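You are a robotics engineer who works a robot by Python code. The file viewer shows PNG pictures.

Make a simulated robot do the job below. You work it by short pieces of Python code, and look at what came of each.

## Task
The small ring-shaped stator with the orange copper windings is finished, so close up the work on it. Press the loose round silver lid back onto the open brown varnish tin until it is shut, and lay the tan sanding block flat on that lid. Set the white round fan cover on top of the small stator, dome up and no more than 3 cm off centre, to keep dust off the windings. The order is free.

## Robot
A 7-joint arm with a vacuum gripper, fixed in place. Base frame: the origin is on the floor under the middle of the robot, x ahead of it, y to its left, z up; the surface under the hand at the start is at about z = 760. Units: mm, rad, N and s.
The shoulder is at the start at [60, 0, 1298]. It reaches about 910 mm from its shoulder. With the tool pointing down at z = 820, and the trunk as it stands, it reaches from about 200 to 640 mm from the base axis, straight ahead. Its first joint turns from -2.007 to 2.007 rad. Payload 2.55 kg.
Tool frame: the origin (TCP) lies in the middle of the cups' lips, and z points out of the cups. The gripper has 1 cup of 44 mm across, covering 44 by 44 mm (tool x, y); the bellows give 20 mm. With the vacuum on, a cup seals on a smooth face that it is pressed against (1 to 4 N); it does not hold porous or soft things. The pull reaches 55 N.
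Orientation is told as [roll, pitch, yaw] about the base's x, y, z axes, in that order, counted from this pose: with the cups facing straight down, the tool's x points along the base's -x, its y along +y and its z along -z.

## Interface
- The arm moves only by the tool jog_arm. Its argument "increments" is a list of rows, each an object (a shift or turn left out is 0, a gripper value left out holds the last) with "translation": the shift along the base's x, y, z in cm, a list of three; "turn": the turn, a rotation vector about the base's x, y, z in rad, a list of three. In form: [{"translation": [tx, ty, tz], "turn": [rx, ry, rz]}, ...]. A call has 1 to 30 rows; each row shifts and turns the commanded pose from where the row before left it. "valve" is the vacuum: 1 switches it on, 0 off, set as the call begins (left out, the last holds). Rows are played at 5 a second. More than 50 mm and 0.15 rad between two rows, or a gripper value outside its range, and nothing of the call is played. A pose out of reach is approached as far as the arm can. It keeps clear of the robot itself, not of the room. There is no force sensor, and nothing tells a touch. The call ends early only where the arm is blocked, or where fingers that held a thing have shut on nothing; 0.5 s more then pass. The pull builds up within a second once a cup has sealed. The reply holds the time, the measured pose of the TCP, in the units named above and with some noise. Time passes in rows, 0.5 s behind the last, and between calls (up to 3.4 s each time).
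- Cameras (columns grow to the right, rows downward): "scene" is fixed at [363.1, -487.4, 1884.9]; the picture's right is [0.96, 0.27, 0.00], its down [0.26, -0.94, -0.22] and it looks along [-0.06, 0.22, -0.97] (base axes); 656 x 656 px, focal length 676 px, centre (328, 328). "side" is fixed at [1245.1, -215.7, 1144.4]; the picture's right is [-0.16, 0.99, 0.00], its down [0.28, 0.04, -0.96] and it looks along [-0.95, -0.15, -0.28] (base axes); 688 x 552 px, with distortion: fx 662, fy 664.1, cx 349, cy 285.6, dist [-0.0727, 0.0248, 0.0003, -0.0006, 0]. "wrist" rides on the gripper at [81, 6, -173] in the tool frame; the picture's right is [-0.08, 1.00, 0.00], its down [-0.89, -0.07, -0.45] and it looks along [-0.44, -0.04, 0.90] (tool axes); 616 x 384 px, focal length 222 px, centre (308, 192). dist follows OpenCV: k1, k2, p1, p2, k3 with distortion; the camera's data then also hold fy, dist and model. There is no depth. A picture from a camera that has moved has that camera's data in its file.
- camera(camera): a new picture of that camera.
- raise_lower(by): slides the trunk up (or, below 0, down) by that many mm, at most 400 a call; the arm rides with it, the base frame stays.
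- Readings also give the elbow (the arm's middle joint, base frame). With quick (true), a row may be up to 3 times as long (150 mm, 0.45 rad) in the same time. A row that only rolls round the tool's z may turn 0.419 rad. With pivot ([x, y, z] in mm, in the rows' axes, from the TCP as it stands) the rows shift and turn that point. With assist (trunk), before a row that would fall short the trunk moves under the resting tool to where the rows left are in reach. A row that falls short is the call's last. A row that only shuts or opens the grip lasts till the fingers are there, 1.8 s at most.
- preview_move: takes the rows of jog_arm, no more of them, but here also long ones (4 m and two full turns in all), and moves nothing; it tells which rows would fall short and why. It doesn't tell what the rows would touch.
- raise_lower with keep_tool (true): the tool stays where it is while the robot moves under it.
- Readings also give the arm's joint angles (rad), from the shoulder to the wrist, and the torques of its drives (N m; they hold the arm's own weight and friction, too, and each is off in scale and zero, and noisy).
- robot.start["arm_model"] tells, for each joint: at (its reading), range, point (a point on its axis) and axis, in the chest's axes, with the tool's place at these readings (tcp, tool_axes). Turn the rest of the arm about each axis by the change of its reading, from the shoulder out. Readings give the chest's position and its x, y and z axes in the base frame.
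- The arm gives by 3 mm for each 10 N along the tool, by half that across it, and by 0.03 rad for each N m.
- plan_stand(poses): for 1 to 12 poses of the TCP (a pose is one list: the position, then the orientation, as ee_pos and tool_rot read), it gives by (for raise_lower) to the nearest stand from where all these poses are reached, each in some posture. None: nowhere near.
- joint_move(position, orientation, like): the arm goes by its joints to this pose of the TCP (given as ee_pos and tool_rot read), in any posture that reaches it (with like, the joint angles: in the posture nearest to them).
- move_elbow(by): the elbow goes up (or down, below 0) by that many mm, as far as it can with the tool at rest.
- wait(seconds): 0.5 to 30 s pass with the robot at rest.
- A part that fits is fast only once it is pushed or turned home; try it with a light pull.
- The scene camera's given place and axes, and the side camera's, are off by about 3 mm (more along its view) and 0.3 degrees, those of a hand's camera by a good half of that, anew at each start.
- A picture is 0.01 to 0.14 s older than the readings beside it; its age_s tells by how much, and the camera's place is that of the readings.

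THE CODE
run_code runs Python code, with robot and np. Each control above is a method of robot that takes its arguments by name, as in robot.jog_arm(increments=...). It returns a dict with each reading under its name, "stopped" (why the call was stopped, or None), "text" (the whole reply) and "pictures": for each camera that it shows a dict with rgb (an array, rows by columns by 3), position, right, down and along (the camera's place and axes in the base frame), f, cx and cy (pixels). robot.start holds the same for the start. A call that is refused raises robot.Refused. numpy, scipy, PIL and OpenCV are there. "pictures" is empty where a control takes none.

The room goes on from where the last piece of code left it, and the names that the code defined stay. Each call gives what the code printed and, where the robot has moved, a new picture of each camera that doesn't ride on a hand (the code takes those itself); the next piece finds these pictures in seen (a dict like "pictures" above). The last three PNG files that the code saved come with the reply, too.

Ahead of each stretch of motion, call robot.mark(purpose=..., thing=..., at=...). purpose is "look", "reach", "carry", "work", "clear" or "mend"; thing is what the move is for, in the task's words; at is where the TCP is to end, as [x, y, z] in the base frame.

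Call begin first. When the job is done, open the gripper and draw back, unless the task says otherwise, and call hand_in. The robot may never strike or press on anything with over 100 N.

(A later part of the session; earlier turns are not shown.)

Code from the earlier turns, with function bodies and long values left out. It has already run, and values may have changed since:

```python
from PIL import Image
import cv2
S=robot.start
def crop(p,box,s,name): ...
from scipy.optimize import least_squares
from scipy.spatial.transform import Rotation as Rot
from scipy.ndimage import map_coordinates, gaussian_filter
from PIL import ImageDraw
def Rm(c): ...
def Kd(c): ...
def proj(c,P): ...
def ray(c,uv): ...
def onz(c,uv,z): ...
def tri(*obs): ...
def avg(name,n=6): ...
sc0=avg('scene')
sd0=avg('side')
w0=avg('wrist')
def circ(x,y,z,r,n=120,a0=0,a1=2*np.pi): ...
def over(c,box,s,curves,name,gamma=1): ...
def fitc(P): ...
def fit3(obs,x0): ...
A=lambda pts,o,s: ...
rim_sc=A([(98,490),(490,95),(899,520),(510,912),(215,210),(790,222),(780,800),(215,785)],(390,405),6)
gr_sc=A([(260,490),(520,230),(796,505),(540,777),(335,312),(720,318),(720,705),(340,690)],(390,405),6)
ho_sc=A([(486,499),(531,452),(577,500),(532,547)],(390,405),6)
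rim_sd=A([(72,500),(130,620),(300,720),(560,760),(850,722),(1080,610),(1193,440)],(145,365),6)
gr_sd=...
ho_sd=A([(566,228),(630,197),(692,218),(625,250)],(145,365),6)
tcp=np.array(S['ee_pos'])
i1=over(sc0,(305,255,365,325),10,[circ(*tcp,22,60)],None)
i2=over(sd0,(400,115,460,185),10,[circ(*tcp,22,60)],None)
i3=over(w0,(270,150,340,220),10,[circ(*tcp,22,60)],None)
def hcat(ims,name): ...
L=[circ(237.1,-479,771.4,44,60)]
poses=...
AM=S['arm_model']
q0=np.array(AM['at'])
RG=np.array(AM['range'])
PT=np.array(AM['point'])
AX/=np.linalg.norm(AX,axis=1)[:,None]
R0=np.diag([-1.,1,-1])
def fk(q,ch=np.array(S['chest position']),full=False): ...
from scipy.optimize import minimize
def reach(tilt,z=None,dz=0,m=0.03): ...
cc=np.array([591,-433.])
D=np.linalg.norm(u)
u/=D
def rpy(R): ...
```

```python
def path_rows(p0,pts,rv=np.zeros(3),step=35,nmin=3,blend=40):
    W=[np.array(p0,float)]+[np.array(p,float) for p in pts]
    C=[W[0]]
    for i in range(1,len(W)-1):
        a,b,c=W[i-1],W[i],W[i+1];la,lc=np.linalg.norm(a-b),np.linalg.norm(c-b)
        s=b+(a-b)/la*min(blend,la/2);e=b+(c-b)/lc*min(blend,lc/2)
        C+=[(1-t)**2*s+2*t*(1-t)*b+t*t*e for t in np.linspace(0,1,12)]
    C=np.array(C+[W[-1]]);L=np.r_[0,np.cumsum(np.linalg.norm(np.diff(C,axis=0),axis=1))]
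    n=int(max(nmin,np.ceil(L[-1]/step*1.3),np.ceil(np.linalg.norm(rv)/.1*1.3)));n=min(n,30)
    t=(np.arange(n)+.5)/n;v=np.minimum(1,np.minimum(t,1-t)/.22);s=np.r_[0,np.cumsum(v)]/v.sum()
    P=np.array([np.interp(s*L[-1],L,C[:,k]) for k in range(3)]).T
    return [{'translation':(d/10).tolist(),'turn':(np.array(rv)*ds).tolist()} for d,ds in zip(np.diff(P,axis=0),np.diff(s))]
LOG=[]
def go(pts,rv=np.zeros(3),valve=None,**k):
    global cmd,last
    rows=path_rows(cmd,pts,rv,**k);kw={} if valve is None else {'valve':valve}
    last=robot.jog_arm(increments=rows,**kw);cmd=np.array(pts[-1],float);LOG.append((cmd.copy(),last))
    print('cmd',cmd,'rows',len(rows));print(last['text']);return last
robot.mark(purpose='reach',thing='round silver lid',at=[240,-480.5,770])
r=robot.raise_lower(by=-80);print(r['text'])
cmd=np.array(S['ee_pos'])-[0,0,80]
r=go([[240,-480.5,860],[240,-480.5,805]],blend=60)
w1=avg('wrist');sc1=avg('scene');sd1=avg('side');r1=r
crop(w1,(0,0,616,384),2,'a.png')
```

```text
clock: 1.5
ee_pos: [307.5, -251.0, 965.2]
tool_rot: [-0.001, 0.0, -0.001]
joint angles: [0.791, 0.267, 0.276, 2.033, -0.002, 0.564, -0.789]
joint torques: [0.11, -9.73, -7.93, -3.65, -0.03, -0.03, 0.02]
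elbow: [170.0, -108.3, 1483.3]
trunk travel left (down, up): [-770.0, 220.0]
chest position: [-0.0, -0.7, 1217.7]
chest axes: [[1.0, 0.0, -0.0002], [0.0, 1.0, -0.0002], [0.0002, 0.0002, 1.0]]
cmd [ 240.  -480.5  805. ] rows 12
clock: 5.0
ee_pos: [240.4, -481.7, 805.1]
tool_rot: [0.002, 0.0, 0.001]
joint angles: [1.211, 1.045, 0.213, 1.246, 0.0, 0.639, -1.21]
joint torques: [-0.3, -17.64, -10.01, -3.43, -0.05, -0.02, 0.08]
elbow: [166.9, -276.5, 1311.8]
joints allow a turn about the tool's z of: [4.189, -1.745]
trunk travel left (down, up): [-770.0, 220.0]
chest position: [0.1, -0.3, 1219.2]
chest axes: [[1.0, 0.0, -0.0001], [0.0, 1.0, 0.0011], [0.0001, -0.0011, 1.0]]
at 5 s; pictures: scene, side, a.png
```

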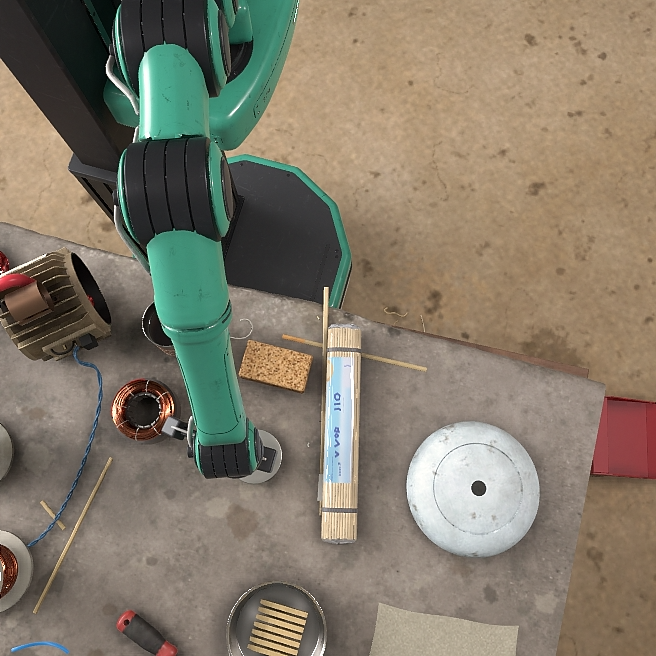

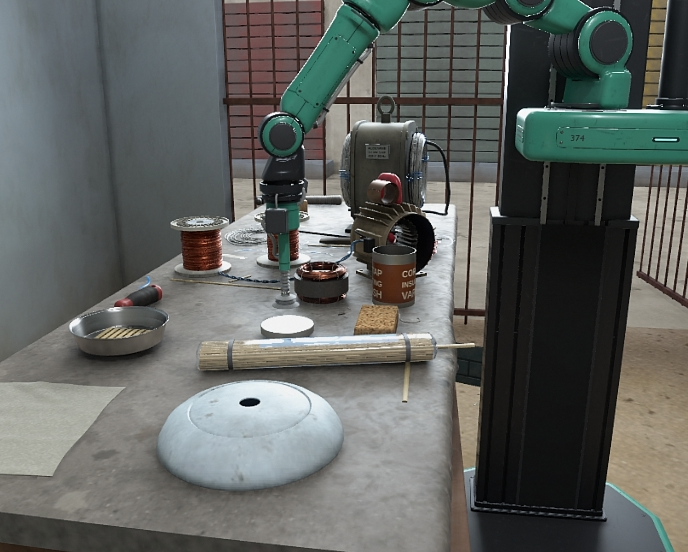

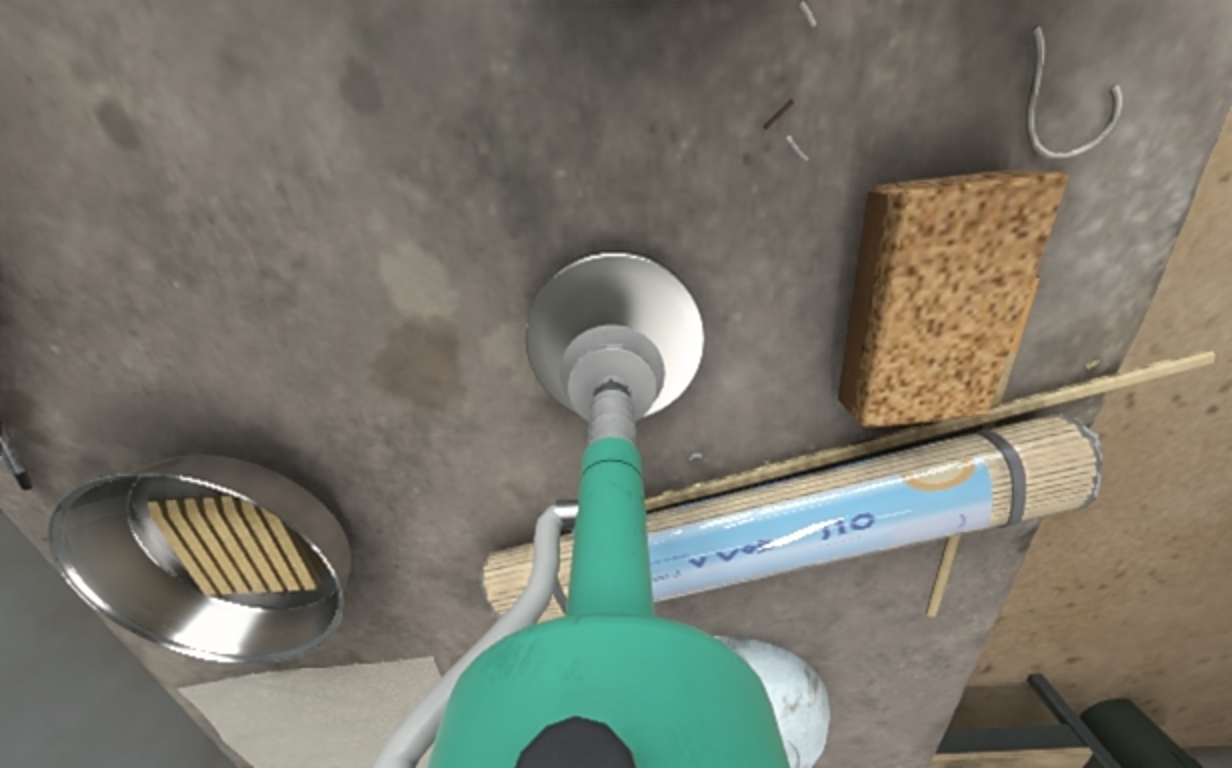

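```python
def edges(c,p,angs,w=3,sign=0,sig=.6,ridge=False):
    g=gaussian_filter(c['rgb'].astype(float).mean(2),sig);out=[]
    for a in np.radians(angs):
        f=lambda a,r:[p[0]+r*np.cos(a),p[1]+r*np.sin(a),p[2]]
        u0,u1,u2=proj(c,[f(a,p[3]),f(a+.01,p[3]),f(a,p[3]+1)]);t=u1-u0;n=np.array([t[1],-t[0]]);n/=np.linalg.norm(n)
        if n@(u2-u0)<0:n=-n
        s=np.arange(-w,w+.01,.1);U=u0+s[:,None]*n
        v=map_coordinates(g,[U[:,1]-.5,U[:,0]-.5],order=3);d=np.gradient(v)
        m=v if ridge else (np.abs(d) if sign==0 else d*sign);i=m.argmax()
        if 0<i<len(s)-1: out.append(U[i])
    return np.array(out)
def rfit(P):
    s=least_squares(lambda p:np.linalg.norm(P[:,:2]-p[:2],axis=1)-p[2],fitc(P)[:3],loss='cauchy',f_scale=.3);return s.x.round(2),np.median(np.abs(s.fun)).round(2)
print({k:v for k,v in w1.items() if k!='rgb'})
t1=np.array(r1['ee_pos'])
ec=edges(w0,(309,-251.5,1043.5,22.8),np.arange(60,300,5),w=2.5)
print('cup0',rfit(onz(w0,ec,1043.5)),'cup1',rfit(onz(w1,ec,w1['position'][2]-172.6)))
el=edges(w1,(240,-481,771.4,44),np.arange(50,310,4),w=3)
for z in (769,771.4,774):print('lid',z,rfit(onz(w1,el,z)))
el0=edges(sc0,(237.4,-477.5,771.4,44),np.arange(0,360,4),w=2.5,sign=-1);print('scene lid',rfit(onz(sc0,el0,771.4)))
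hcat([over(w1,(250,115,365,230),8,[ec,el],None),over(sd1,(252,280,322,350),12,[circ(*t1,22,60),circ(t1[0],t1[1],771.4,44,60)],None)],'a.png')
print('debris',tri((w0,(140+462/7,30+68/7)),(w1,(765/2,128/2))),tri((w0,(140+462/7,30+68/7)),(w1,(765/2,128/2)),(sd0,(240+491/5,220+475/5))))
```

```text
{'position': array([ 160.6, -474.7,  978.3]), 'right': array([0.0794, 0.9968, 0.0015]), 'down': array([ 0.8929, -0.0718,  0.4444]), 'along': array([ 0.4431, -0.0339, -0.8958]), 'f': 222.2, 'cx': 308.0, 'cy': 192.0, 'age_s': 0.041}
cup0 (array([ 309.28, -251.82,   22.63]), np.float64(0.07)) cup1 (array([ 241.56, -482.38,   22.61]), np.float64(0.07))
lid 769 (array([ 242.19, -481.74,   44.84]), np.float64(0.23))
lid 771.4 (array([ 241.25, -481.66,   44.33]), np.float64(0.23))
lid 774 (array([ 240.24, -481.57,   43.77]), np.float64(0.23))
scene lid (array([ 237.36, -477.41,   43.8 ]), np.float64(0.34))
debris (array([ 151.7, -410.9,  763.8]), [0.6, 0.6]) (array([ 151.5, -410.2,  762.2]), [1.3, 0.8, 1.4])
at 5 s; pictures: a.png
```

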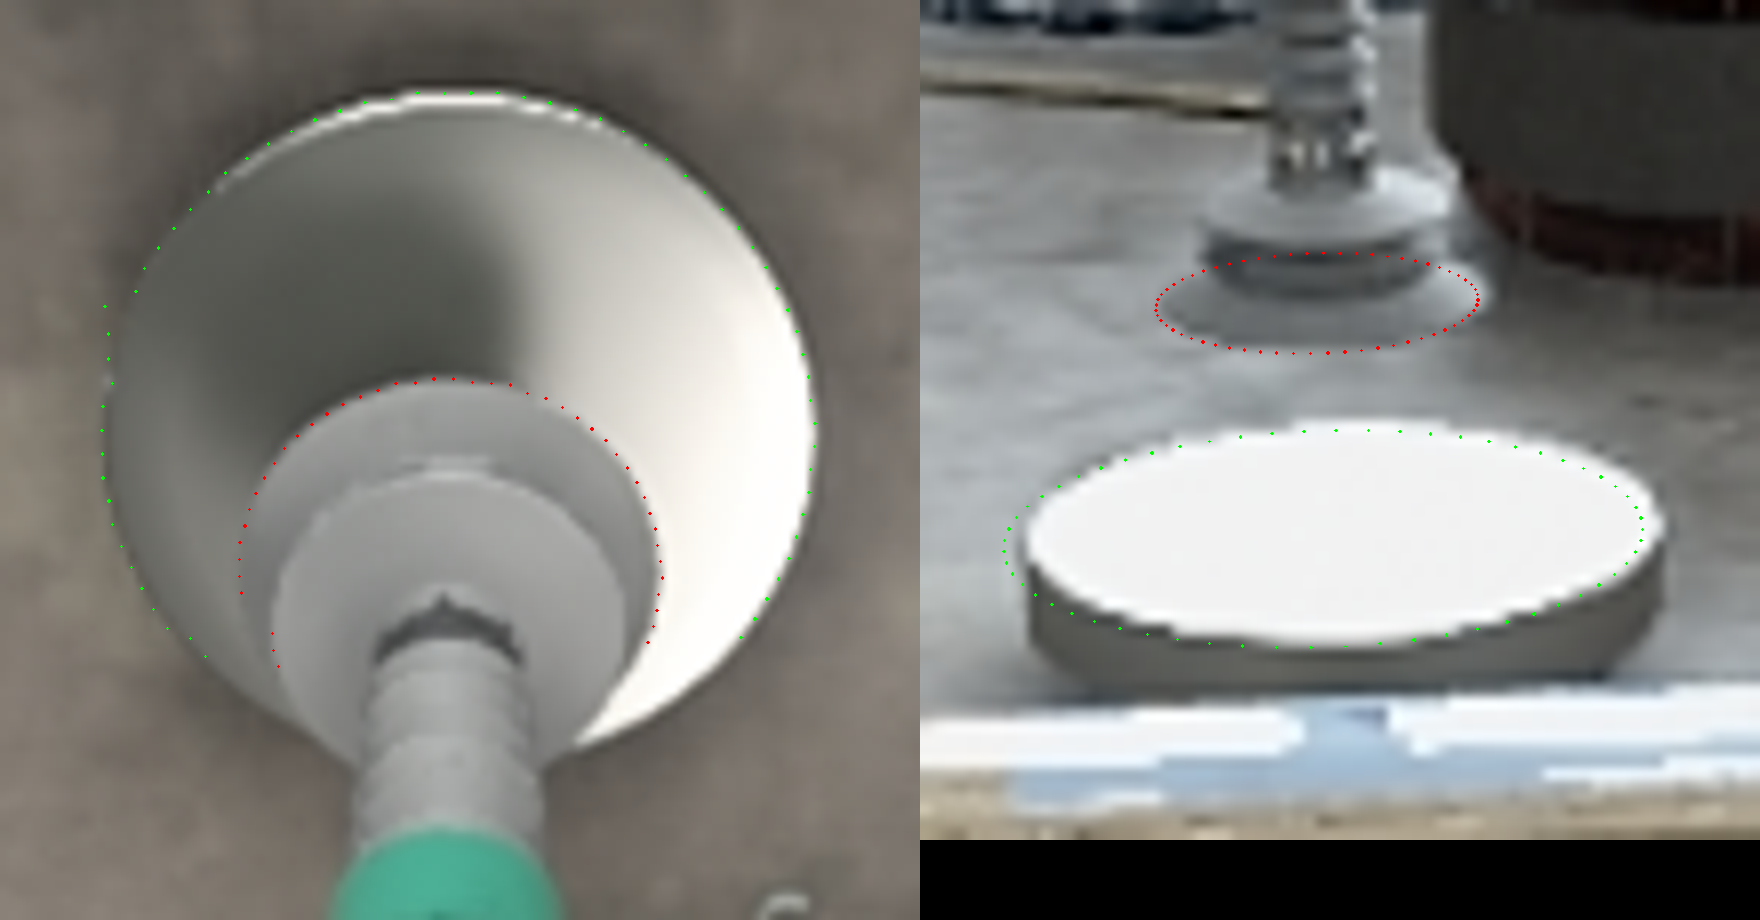

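```python
r=go([[239.5,-479.2,766]],valve=1,step=12)
w2=avg('wrist');sd2=avg('side');r2=r;t2=np.array(r['ee_pos'])
hcat([over(w2,(240,115,375,250),7,[ec],None),over(sd2,(252,280,322,350),12,[circ(*t2,22,60)],None)],'a.png')
```

```text
cmd [ 239.5 -479.2  766. ] rows 5
clock: 6.3
ee_pos: [237.1, -479.0, 772.6]
tool_rot: [-0.001, 0.0, 0.001]
joint angles: [1.213, 1.145, 0.215, 1.169, -0.002, 0.616, -1.211]
joint torques: [1.28, 14.92, 13.35, 7.88, -0.13, -0.79, -0.03]
elbow: [167.0, -285.6, 1278.9]
joints allow a turn about the tool's z of: [4.189, -1.745]
trunk travel left (down, up): [-770.0, 220.0]
chest position: [-1.2, 4.7, 1218.3]
chest axes: [[1.0, 0.0001, 0.002], [-0.0001, 1.0, -0.0035], [-0.002, 0.0035, 1.0]]
at 6 s; pictures: scene, side, a.png
```

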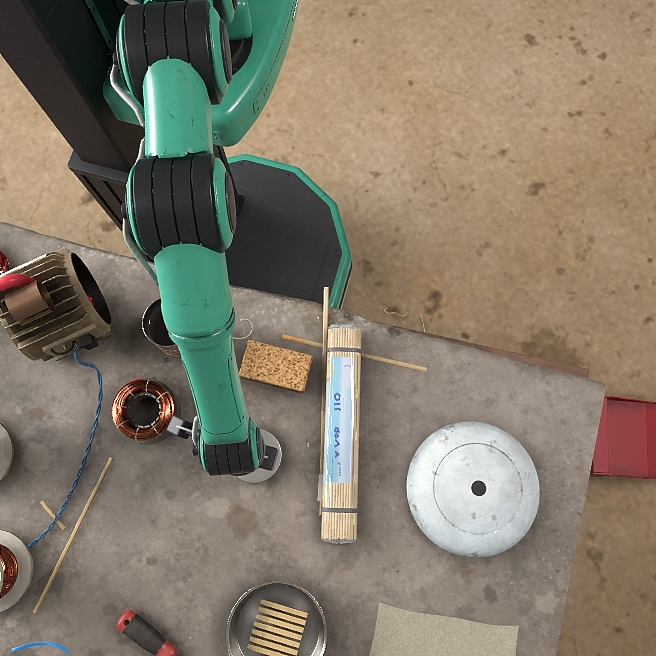

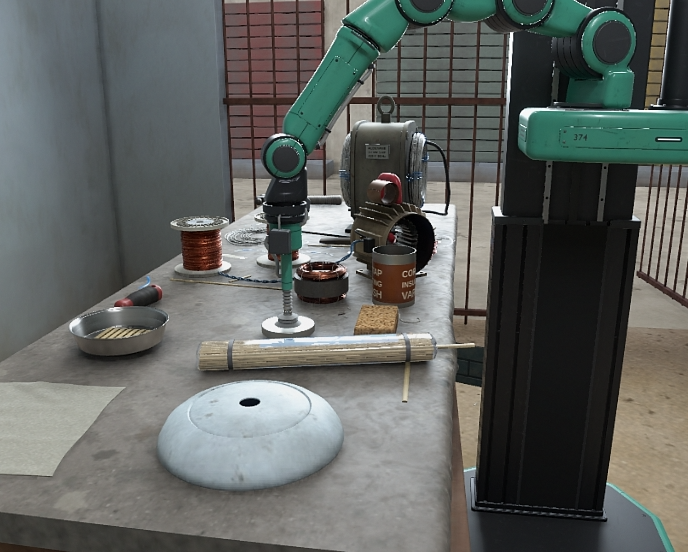

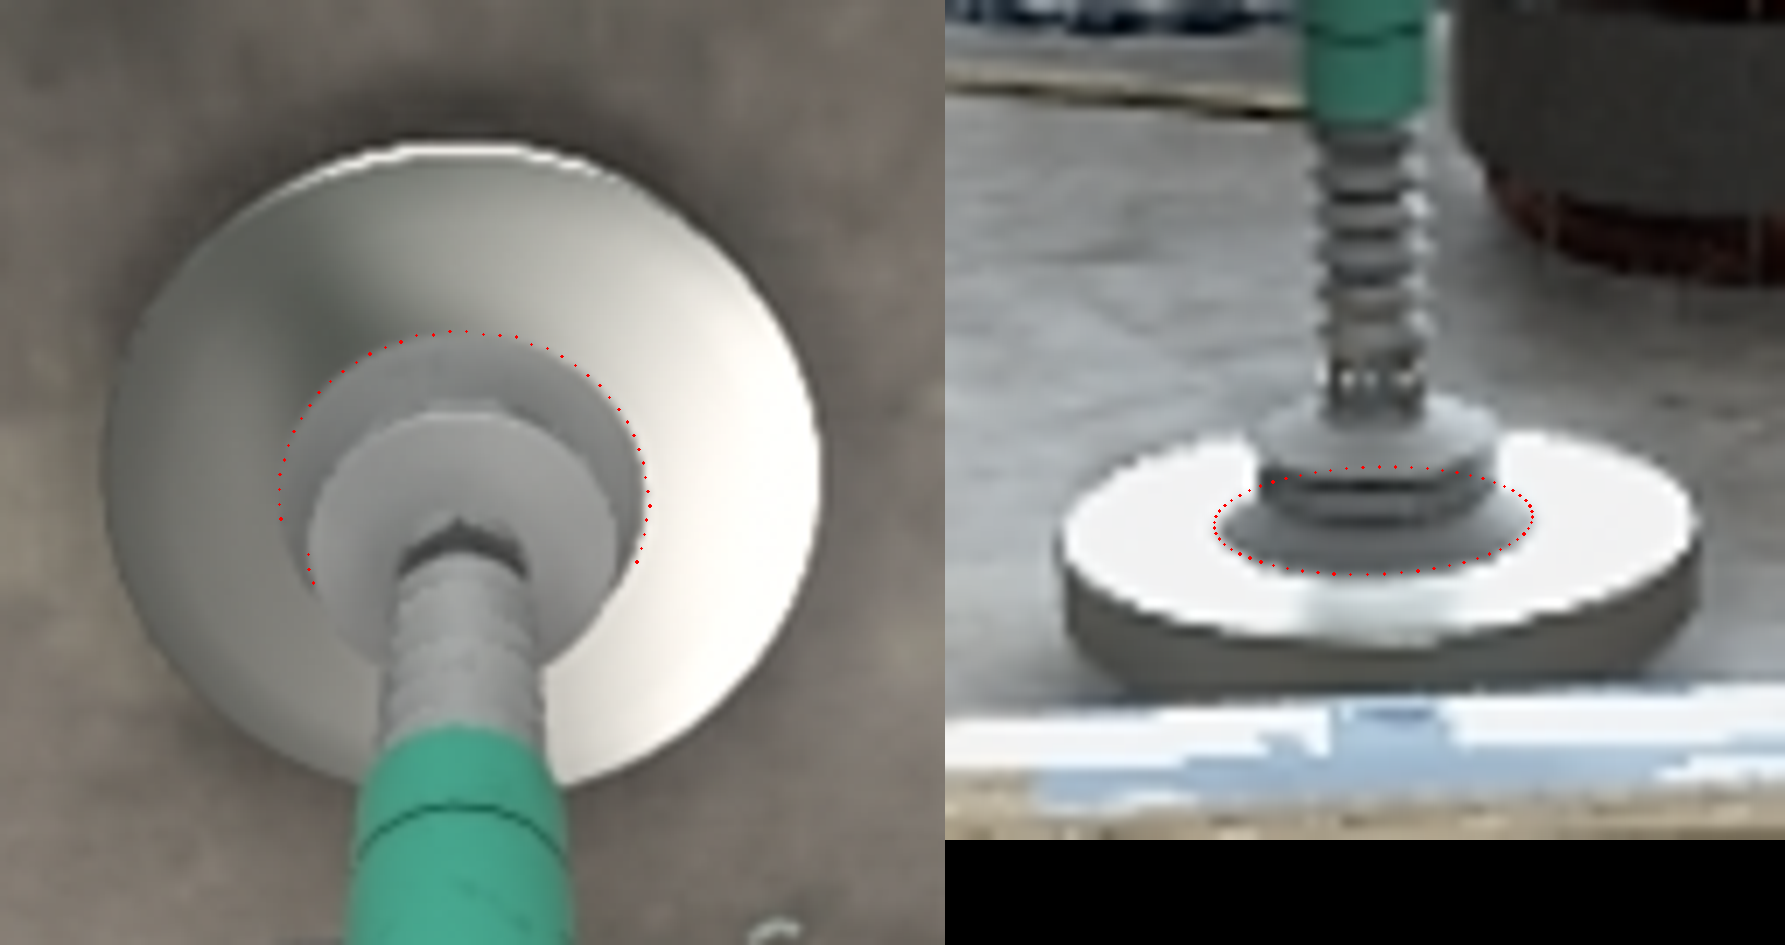

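```python
robot.mark(purpose='carry',thing='round silver lid',at=[60,-321,872])
r=go([[239.5,-479.2,860],[112,-367,905]],step=30,blend=55)
w3=avg('wrist');sd3=avg('side');sc3=avg('scene');r3=r;t3=np.array(r['ee_pos'])
crop(w3,(0,0,616,384),2,'a.png')
hcat([over(sd3,(310,190,430,310),8,[circ(*t3,44,60)],None),over(sc3,(120,280,280,440),6,[circ(*t3,44,60)],None)],'b.png')
```

```text
cmd [ 112. -367.  905.] rows 12
clock: 9.7
ee_pos: [109.5, -367.4, 906.8]
tool_rot: [0.0, 0.0, 0.001]
joint angles: [1.433, 0.421, 0.37, 1.89, -0.002, 0.463, -1.431]
joint torques: [-0.17, 8.38, 9.08, 6.36, -0.03, -0.06, 0.08]
elbow: [91.5, -197.8, 1446.3]
joints allow a turn about the tool's z of: [4.363, -1.571]
trunk travel left (down, up): [-770.0, 220.0]
chest position: [-0.4, 1.7, 1218.4]
chest axes: [[1.0, 0.0, 0.0013], [0.0, 1.0, -0.0021], [-0.0013, 0.0021, 1.0]]
at 10 s; pictures: scene, side, a.png, b.png
```

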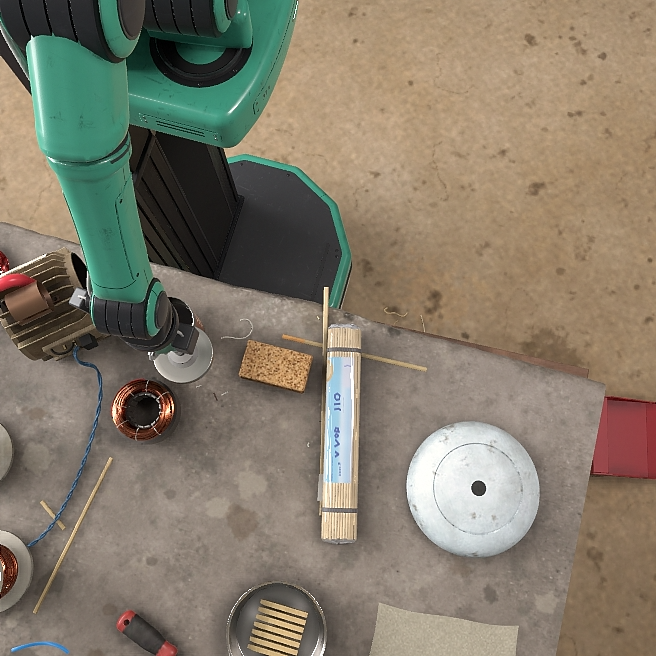

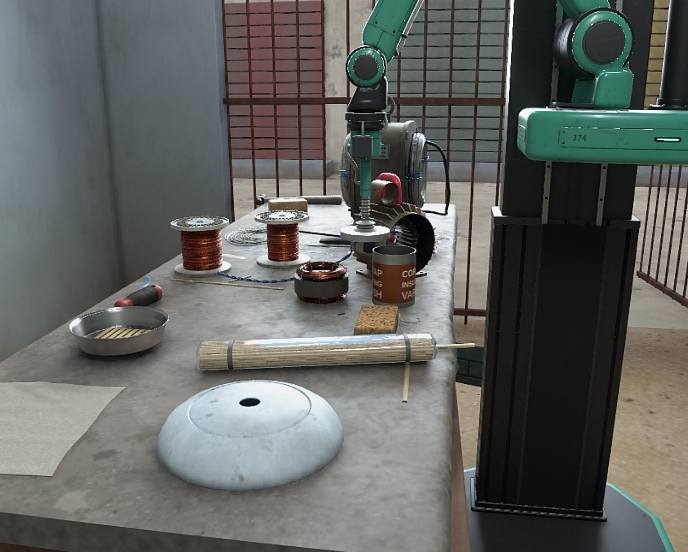

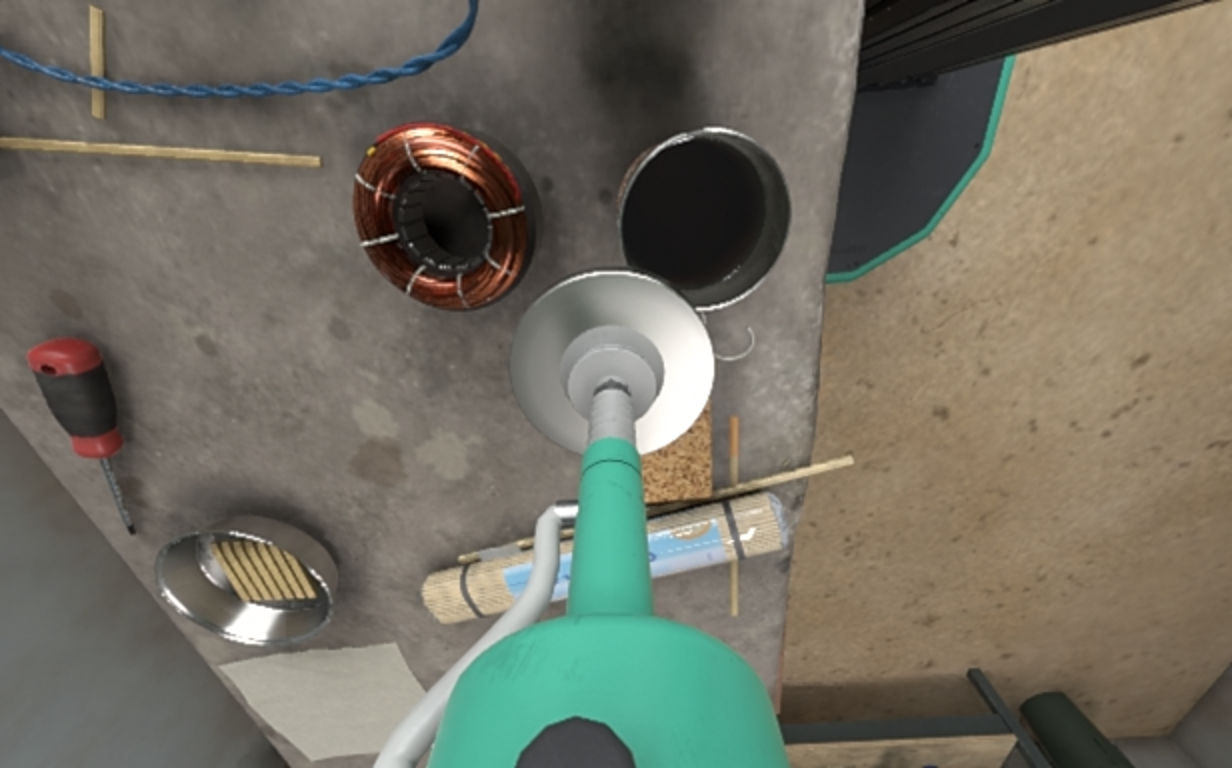

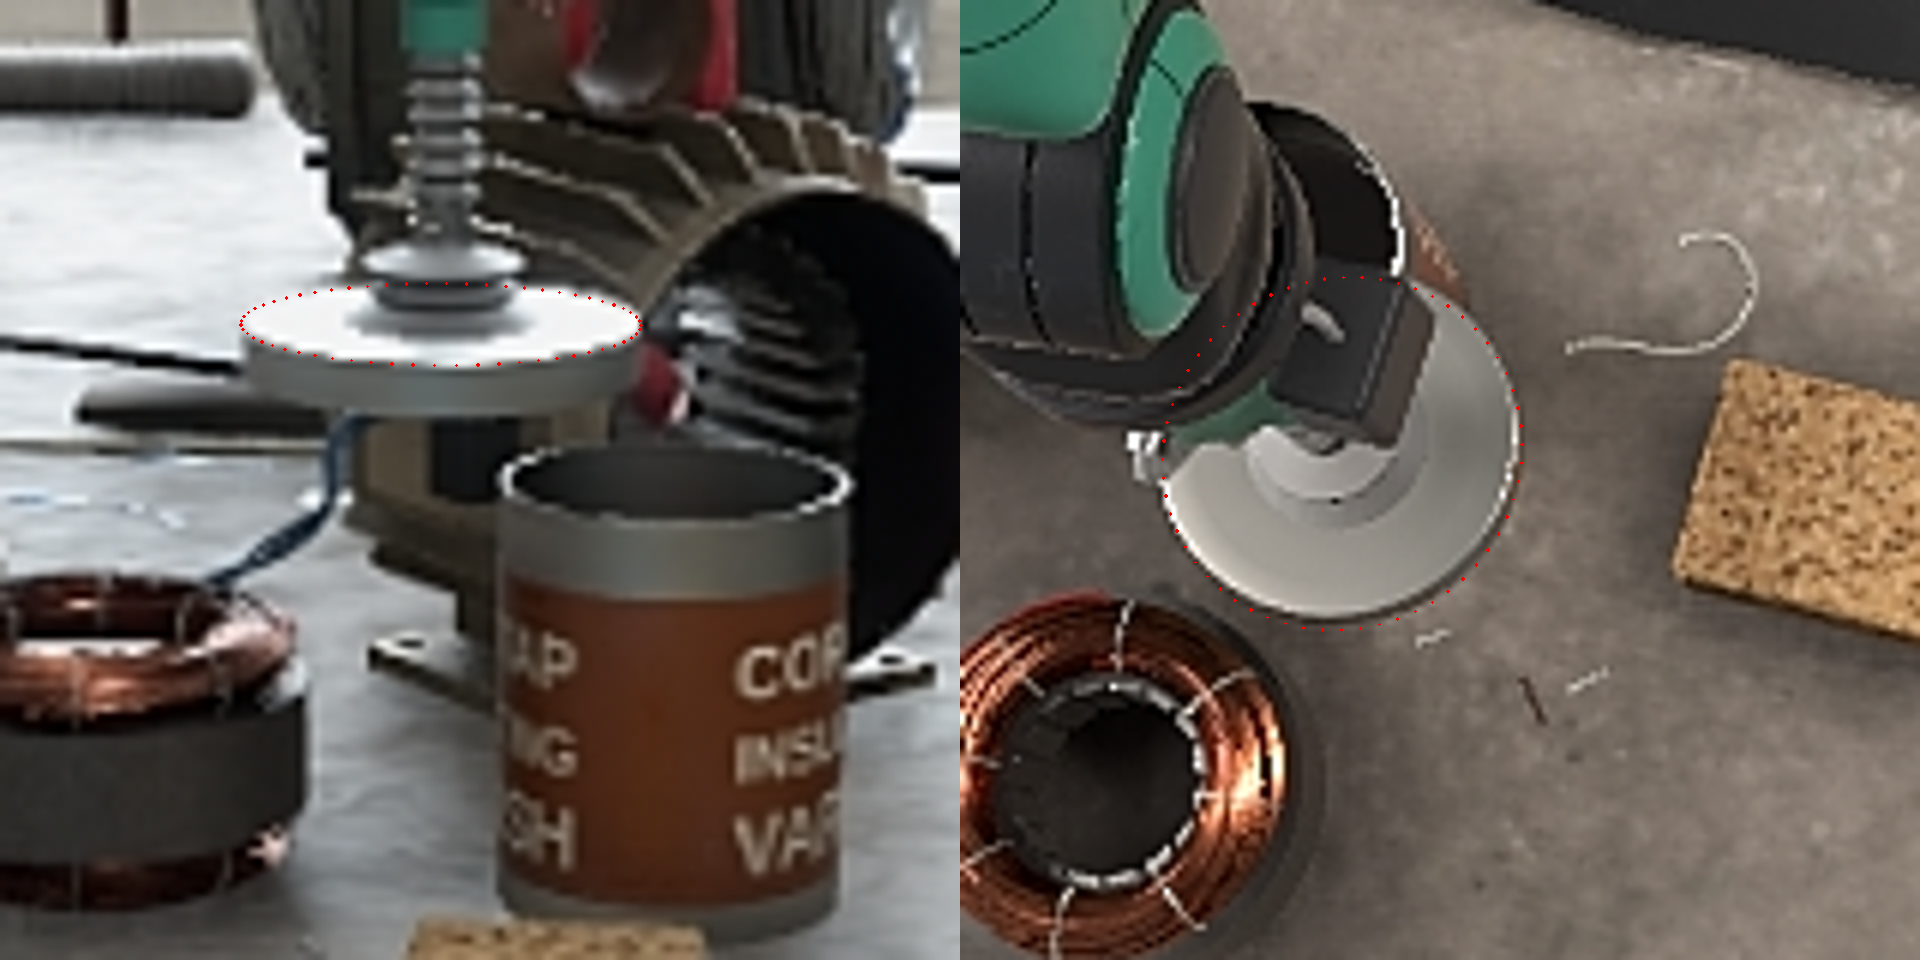

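```python
print({k:v for k,v in w3.items() if k!='rgb'})
zc=w3['position'][2]-172.6
el3=edges(w3,(t3[0],t3[1]-1,zc,44.3),np.arange(30,330,4),w=3)
ec3=edges(w3,(t3[0],t3[1]-1.3,zc,22.6),np.arange(70,290,4),w=2)
print('zc',zc,'lid',rfit(onz(w3,el3,zc)),'cup',rfit(onz(w3,ec3,zc)),'free cup',rfit(onz(w3,ec,zc)))
g=onz(w3,np.array([(620,225),(710,128),(790,205),(705,308)])/2,863);p=fitc(g);print(p)
et=edges(w3,(p[0],p[1],863,p[2]),np.arange(0,280,4),w=2.5,ridge=True)
for z in (860,862,864):print('tin',z,rfit(onz(w3,et,z)))
ets=edges(sc0,(57,-317.5,861.3,39.6),np.arange(0,360,4),w=2,ridge=True)
for z in (860,862,864):print('scene tin',z,rfit(onz(sc0,ets,z)))
els=edges(sc3,(t3[0]-1.5,t3[1]+2.5,906.8,43.5),np.arange(-150,60,4),w=2.5,sign=-1)
print('scene lid',rfit(onz(sc3,els,906.8)))
etd=edges(sd0,(58,-319.7,861.3,39.6),np.arange(-130,130,6),w=2,ridge=True)
print('tin3',fit3([(sc0,ets),(sd0,etd)],[58,-319,861,39.6]),fit3([(w3,et),(sd0,etd)],[58,-319,861,39.6]))
eld=edges(sd3,(*t3,43.5),np.r_[np.arange(-140,140,6)],w=2,sign=-1)
print('lid3',fit3([(sc3,els),(sd3,eld)],[*t3,44]),fit3([(w3,el3),(sd3,eld)],[*t3,44]))
eld0=edges(sd0,(237.1,-479,771.4,43.5),np.r_[np.arange(0,360,6)],w=2,sign=-1)
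print('lid on table',fit3([(sc0,el0),(sd0,eld0)],[237.1,-479,771.4,44]),fit3([(w1,el),(sd0,eld0)],[237.1,-479,771.4,44]))
over(w3,(165,50,405,240),6,[el3,ec3,et],'a.png')
over(sd3,(330,210,430,310),12,[eld,etd,circ(t3[0],t3[1],t3[2]-12,44,40,-1.6,1.6)],'b.png')
```

```text
{'position': array([  28.8, -361.8, 1079.3]), 'right': array([ 0.0799,  0.9968, -0.001 ]), 'down': array([ 0.8925, -0.071 ,  0.4454]), 'along': array([ 0.4439, -0.0365, -0.8954]), 'f': 222.2, 'cx': 308.0, 'cy': 192.0, 'age_s': 0.042}
zc 906.6999999999999 lid (array([ 109.38, -369.89,   43.78]), np.float64(0.29)) cup (array([ 110.08, -370.14,   22.5 ]), np.float64(0.07)) free cup (array([ 109.94, -369.98,   22.62]), np.float64(0.07))
[ 5.7980e+01 -3.2339e+02  3.9110e+01  1.2000e-01]
tin 860 (array([  59.02, -322.74,   39.86]), np.float64(0.21))
tin 862 (array([  58.75, -323.1 ,   39.49]), np.float64(0.21))
tin 864 (array([  58.47, -323.45,   39.13]), np.float64(0.21))
scene tin 860 (array([  56.53, -316.99,   39.97]), np.float64(0.33))
scene tin 862 (array([  57.12, -317.33,   39.89]), np.float64(0.33))
scene tin 864 (array([  57.72, -317.66,   39.81]), np.float64(0.33))
scene lid (array([ 107.1 , -364.46,   44.09]), np.float64(0.17))
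tin3 (array([  56.43, -316.92,  859.82,   40.18]), np.float64(0.59)) (array([  58.83, -321.88,  860.16,   40.14]), np.float64(0.85))
lid3 (array([ 107.55, -365.06,  906.95,   43.83]), np.float64(0.44)) (array([ 109.32, -369.81,  907.01,   43.79]), np.float64(0.72))
lid on table (array([ 237.47, -477.9 ,  771.71,   43.78]), np.float64(0.43)) (array([ 240.59, -481.39,  772.52,   43.98]), np.float64(0.67))
at 10 s; pictures: a.png, b.png
```

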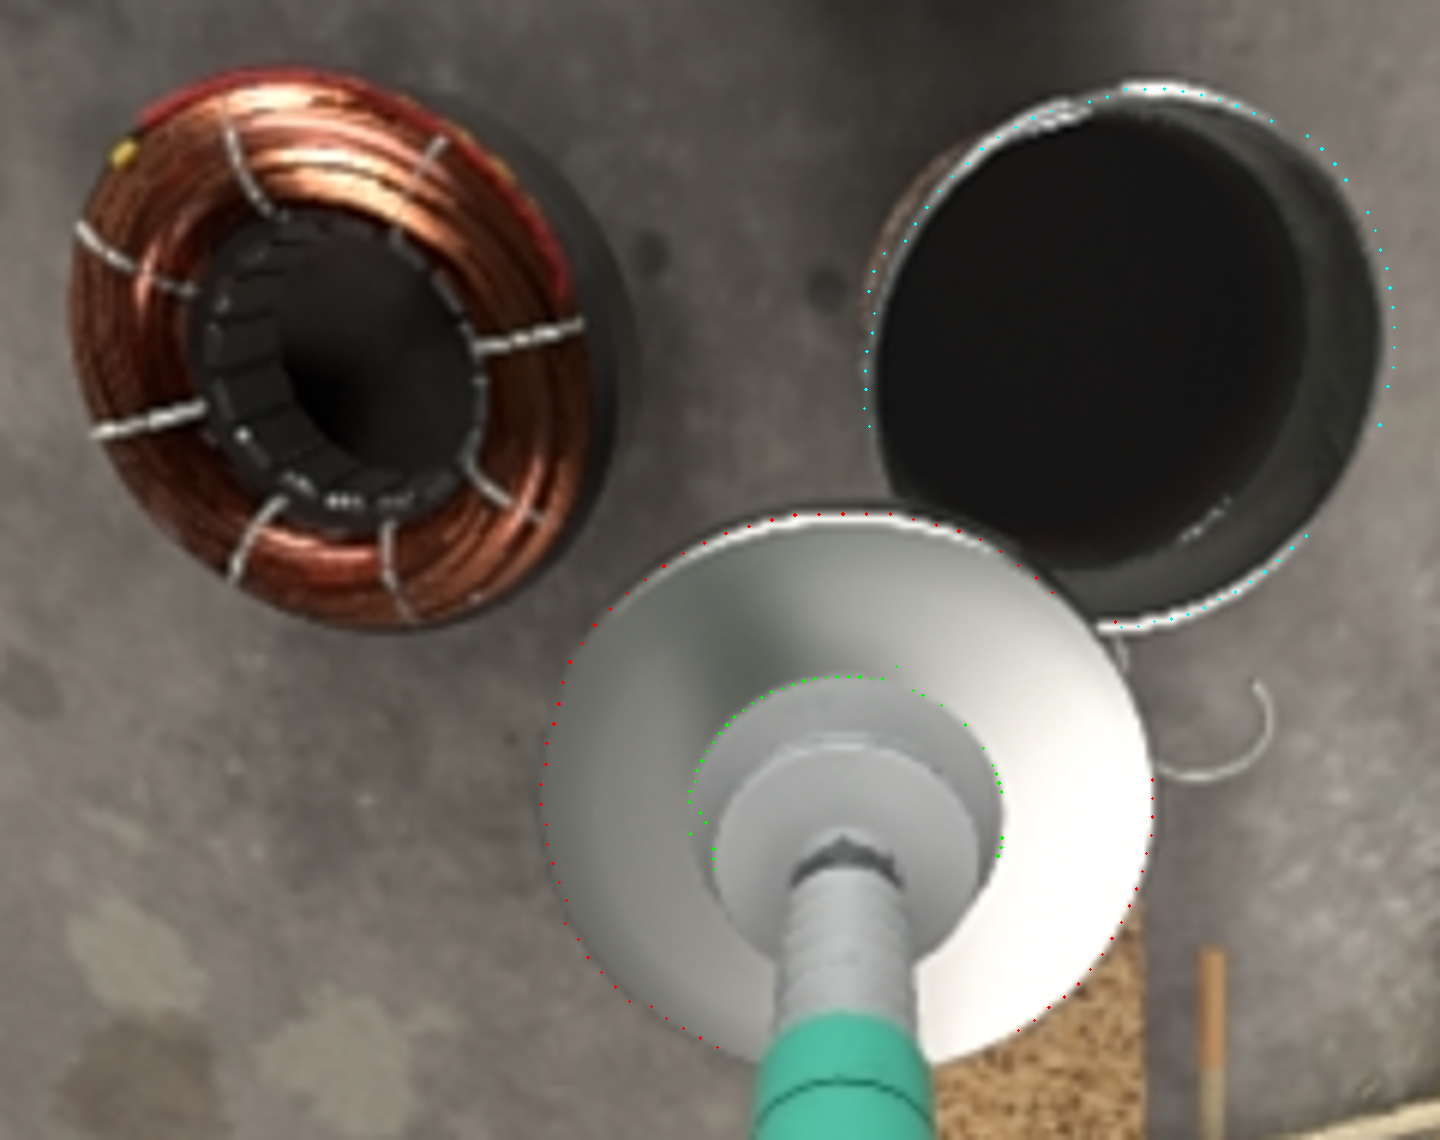

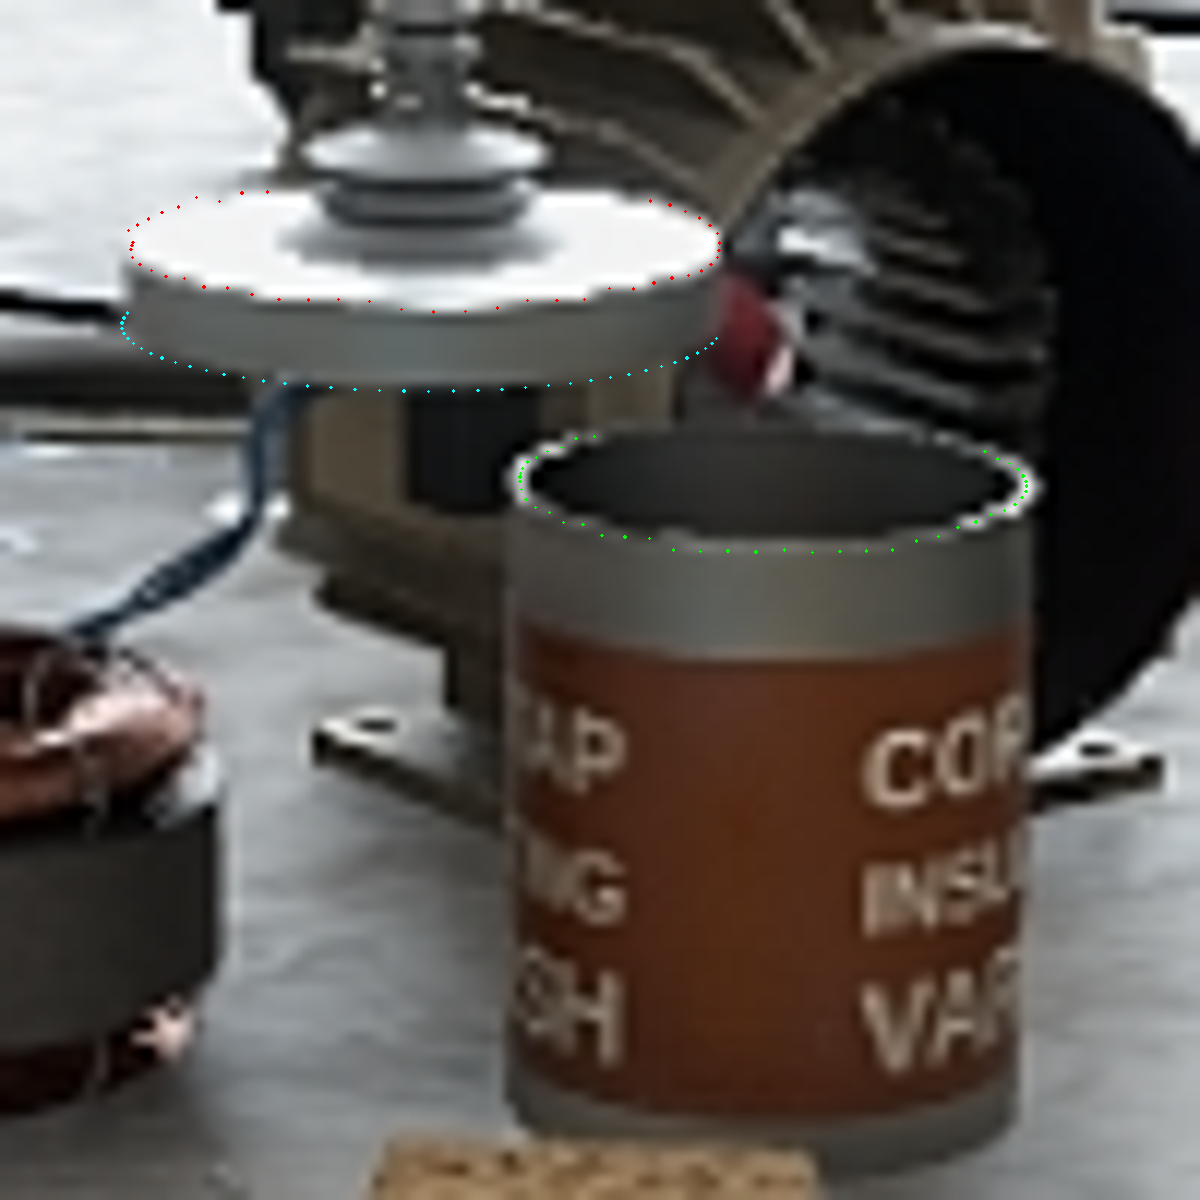

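```python
r=go([[61.5,-319.7,892],[61.5,-319.7,876]],step=18,blend=20)
w4=avg('wrist');sd4=avg('side');sc4=avg('scene');r4=r;t4=np.array(r['ee_pos'])
e=edges(sc4,(t4[0]-2.4,t4[1]+3,t4[2],44),np.arange(-150,60,4),w=2.5,sign=-1)
print('scene lid',rfit(onz(sc4,e,877.8)),'tin 56.6 -317.0')
ed=edges(sd4,(*t4,43.5),np.r_[np.arange(-140,140,6)],w=2,sign=-1)
print(fit3([(sc4,e),(sd4,ed)],[*t4,44]), w4['position']-w3['position'])
hcat([over(sd4,(355,215,435,315),10,[ed],None),over(sc4,(125,275,215,375),10,[e],None)],'a.png')
for row in (243,244,245,256,258,260): print(row,sd4['rgb'][row,366:376].mean(1).round(),sd4['rgb'][row,412:423].mean(1).round())
```

```text
cmd [  61.5 -319.7  876. ] rows 6
clock: 11.2
ee_pos: [60.4, -319.7, 874.5]
tool_rot: [0.0, 0.0, 0.001]
joint angles: [1.564, 0.382, 0.459, 2.016, -0.003, 0.286, -1.56]
joint torques: [0.46, 6.1, 7.4, 4.7, 0.08, -0.01, 0.0]
elbow: [62.0, -198.9, 1442.0]
joints allow a turn about the tool's z of: [4.538, -1.396]
trunk travel left (down, up): [-770.0, 220.0]
chest position: [-0.1, 1.4, 1218.4]
chest axes: [[1.0, 0.0, 0.001], [0.0, 1.0, -0.0019], [-0.001, 0.0019, 1.0]]
scene lid (array([  58.17, -316.97,   44.31]), np.float64(0.21)) tin 56.6 -317.0
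(array([  58.26, -318.04,  876.25,   43.59]), np.float64(0.44)) [-47.3  48.9 -30.7]
243 [ 18.  18.  20.   9.  60. 165. 222. 246. 246. 245.] [243. 243. 244. 246. 247. 226.  69.  24.  28.  24.  20.]
244 [ 17.  18.  19.  13.  49.  71. 114. 157. 218. 243.] [246. 245. 246. 242. 194. 118.  48.  25.  27.  23.  20.]
245 [ 17.  18.  19.  13.  54.  77.  66.  64. 102. 117.] [245. 161. 121. 116.  82.  63.  49.  26.  25.  21.  19.]
256 [39. 37. 37. 41. 44. 45. 64. 68. 65. 65.] [52. 52. 56. 54. 18. 11. 13. 12. 12. 11. 11.]
258 [32. 33. 35. 35. 35. 31. 56. 64. 62. 62.] [52. 50. 53. 56. 22.  9. 12. 12. 11. 11. 11.]
260 [36. 37. 36. 35. 37. 35. 68. 59. 59. 57.] [52. 49. 54. 56. 11.  8. 11. 11. 11. 11. 12.]
at 11 s; pictures: scene, side, a.png
```

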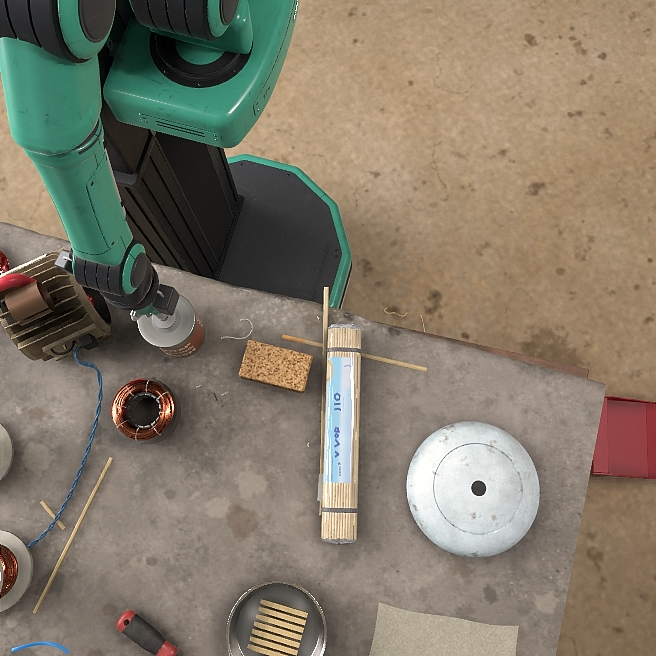

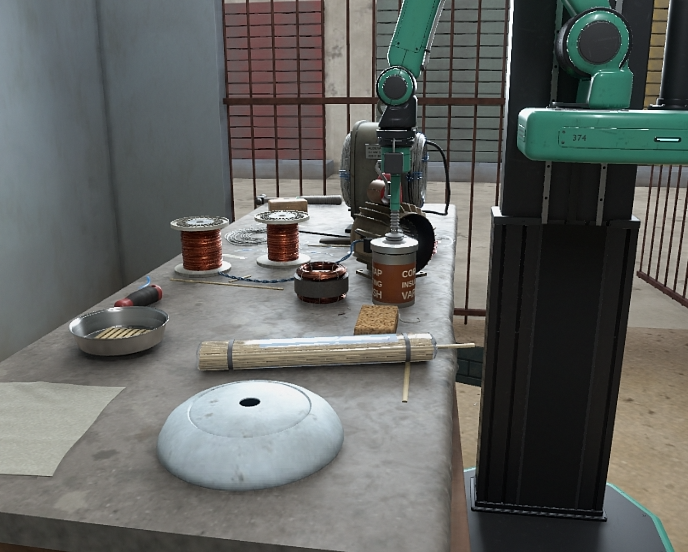

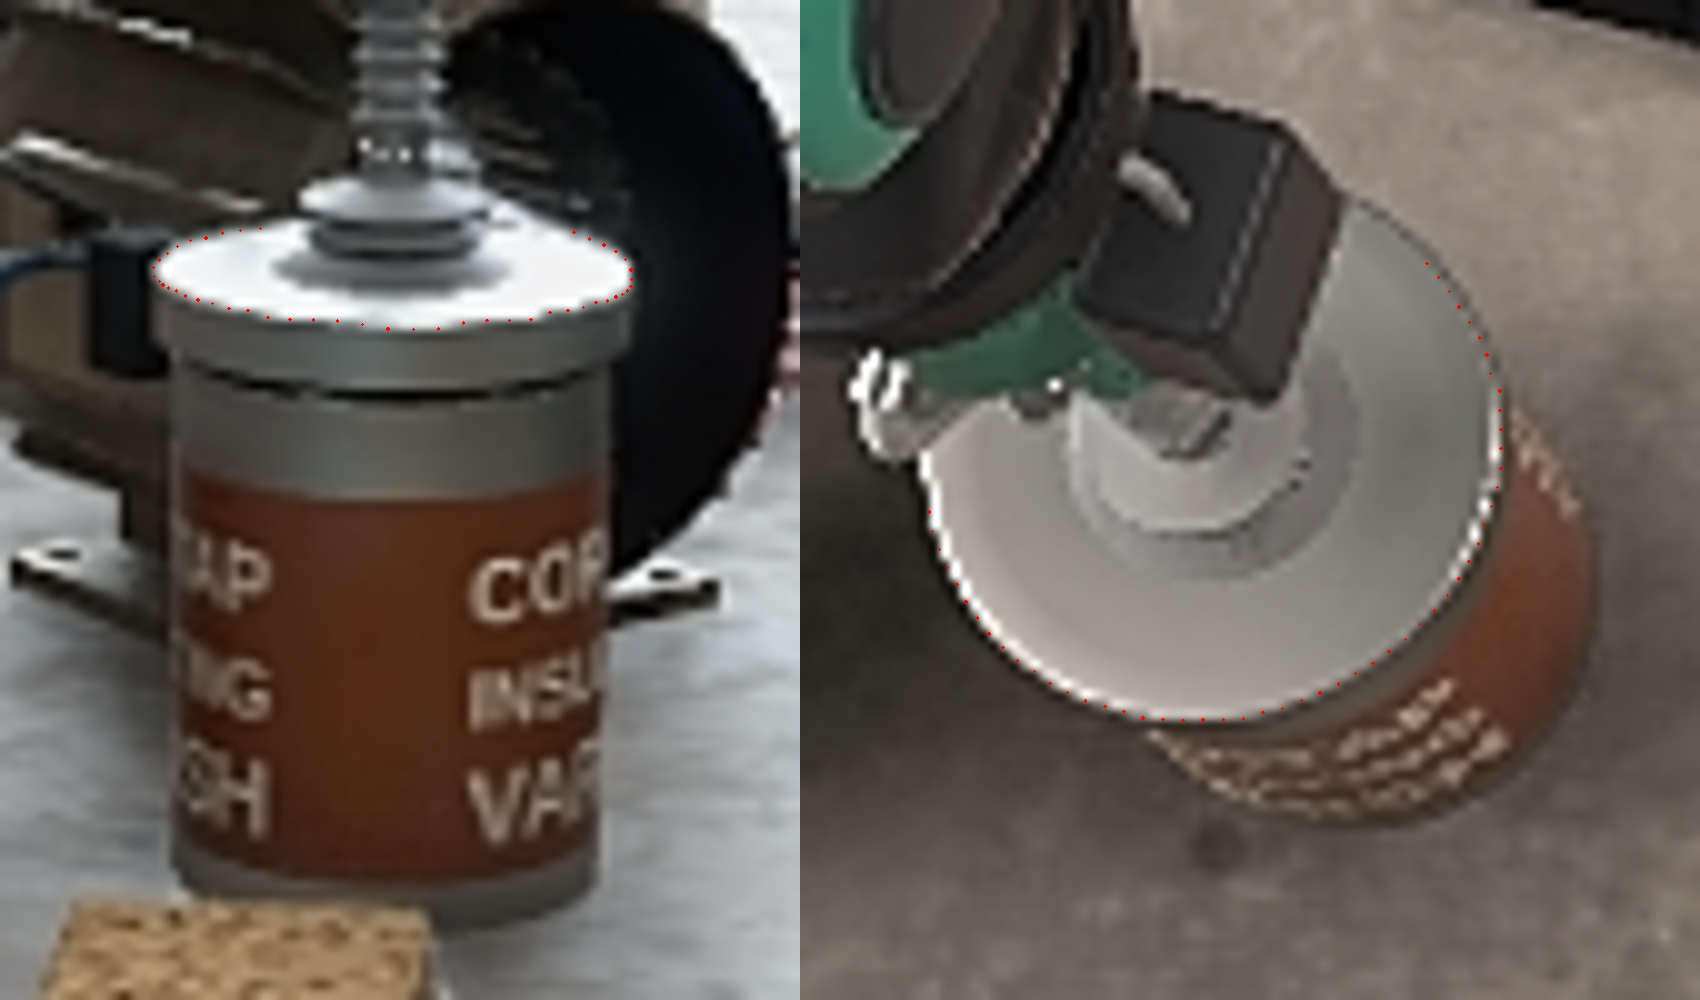

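```python
def ortho(c,z,x0,x1,y0,y1,res=1.):
    X,Y=np.meshgrid(np.arange(x0,x1,res),np.arange(y1,y0,-res));uv=proj(c,np.c_[X.ravel(),Y.ravel(),np.full(X.size,z)])-.5
    return cv2.remap(c['rgb'],uv[:,0].reshape(X.shape).astype('f4'),uv[:,1].reshape(X.shape).astype('f4'),cv2.INTER_CUBIC)
def relpose(ca,cb,box=(-70,300,-720,-235),z=760):
    a=ortho(ca,z,*box).mean(2).astype('f4');b=ortho(cb,z,*box).mean(2).astype('f4')
    a-=gaussian_filter(a,8);b-=gaussian_filter(b,8);P=[];Q=[];h=16;m=7
    for i in range(h+m,a.shape[0]-h-m,14):
        for j in range(h+m,a.shape[1]-h-m,14):
            T=a[i-h:i+h+1,j-h:j+h+1]
            gy,gx=np.gradient(T);ev=np.linalg.eigvalsh([[(gx*gx).mean(),(gx*gy).mean()],[(gx*gy).mean(),(gy*gy).mean()]])
            if ev[0]<.1 or ev[1]>4*ev[0]:continue
            M=cv2.matchTemplate(b[i-h-m:i+h+m+1,j-h-m:j+h+m+1],T,cv2.TM_CCOEFF_NORMED);y,x=np.unravel_index(M.argmax(),M.shape)
            if M.max()<.8 or not(0<x<2*m and 0<y<2*m):continue
            dx=x-m+.5*(M[y,x-1]-M[y,x+1])/(M[y,x-1]-2*M[y,x]+M[y,x+1]);dy=y-m+.5*(M[y-1,x]-M[y+1,x])/(M[y-1,x]-2*M[y,x]+M[y+1,x])
            P.append([box[0]+j,box[3]-i,z]);Q.append([box[0]+j+dx,box[3]-i-dy,z])
    P=np.array(P,float);uv=proj(cb,Q)
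    def mk(x):
        c=dict(cb);R=Rot.from_rotvec(x[3:]/300).as_matrix();c['position']=cb['position']+x[:3]
        for k in('right','down','along'):c[k]=R@cb[k]
        return c
    s=least_squares(lambda x:(proj(mk(x),P)-uv).ravel(),np.zeros(6),loss='cauchy',f_scale=.2)
    print('n',len(P),'med',np.median(np.abs(s.fun)).round(2));return mk(s.x)
w4c=relpose(w3,w4)
lid_cam=Rm(w3)@(np.array([109.38,-369.89,906.7])-w3['position'])
print('lid now',w4c['position']+Rm(w4c).T@lid_cam,'tin 59.0 -322.8')
```

```text
n 283 med 0.03
lid now [  59.55920673 -322.46407045  875.70534326] tin 59.0 -322.8
at 11 s; pictures: none, as the robot has not moved
```

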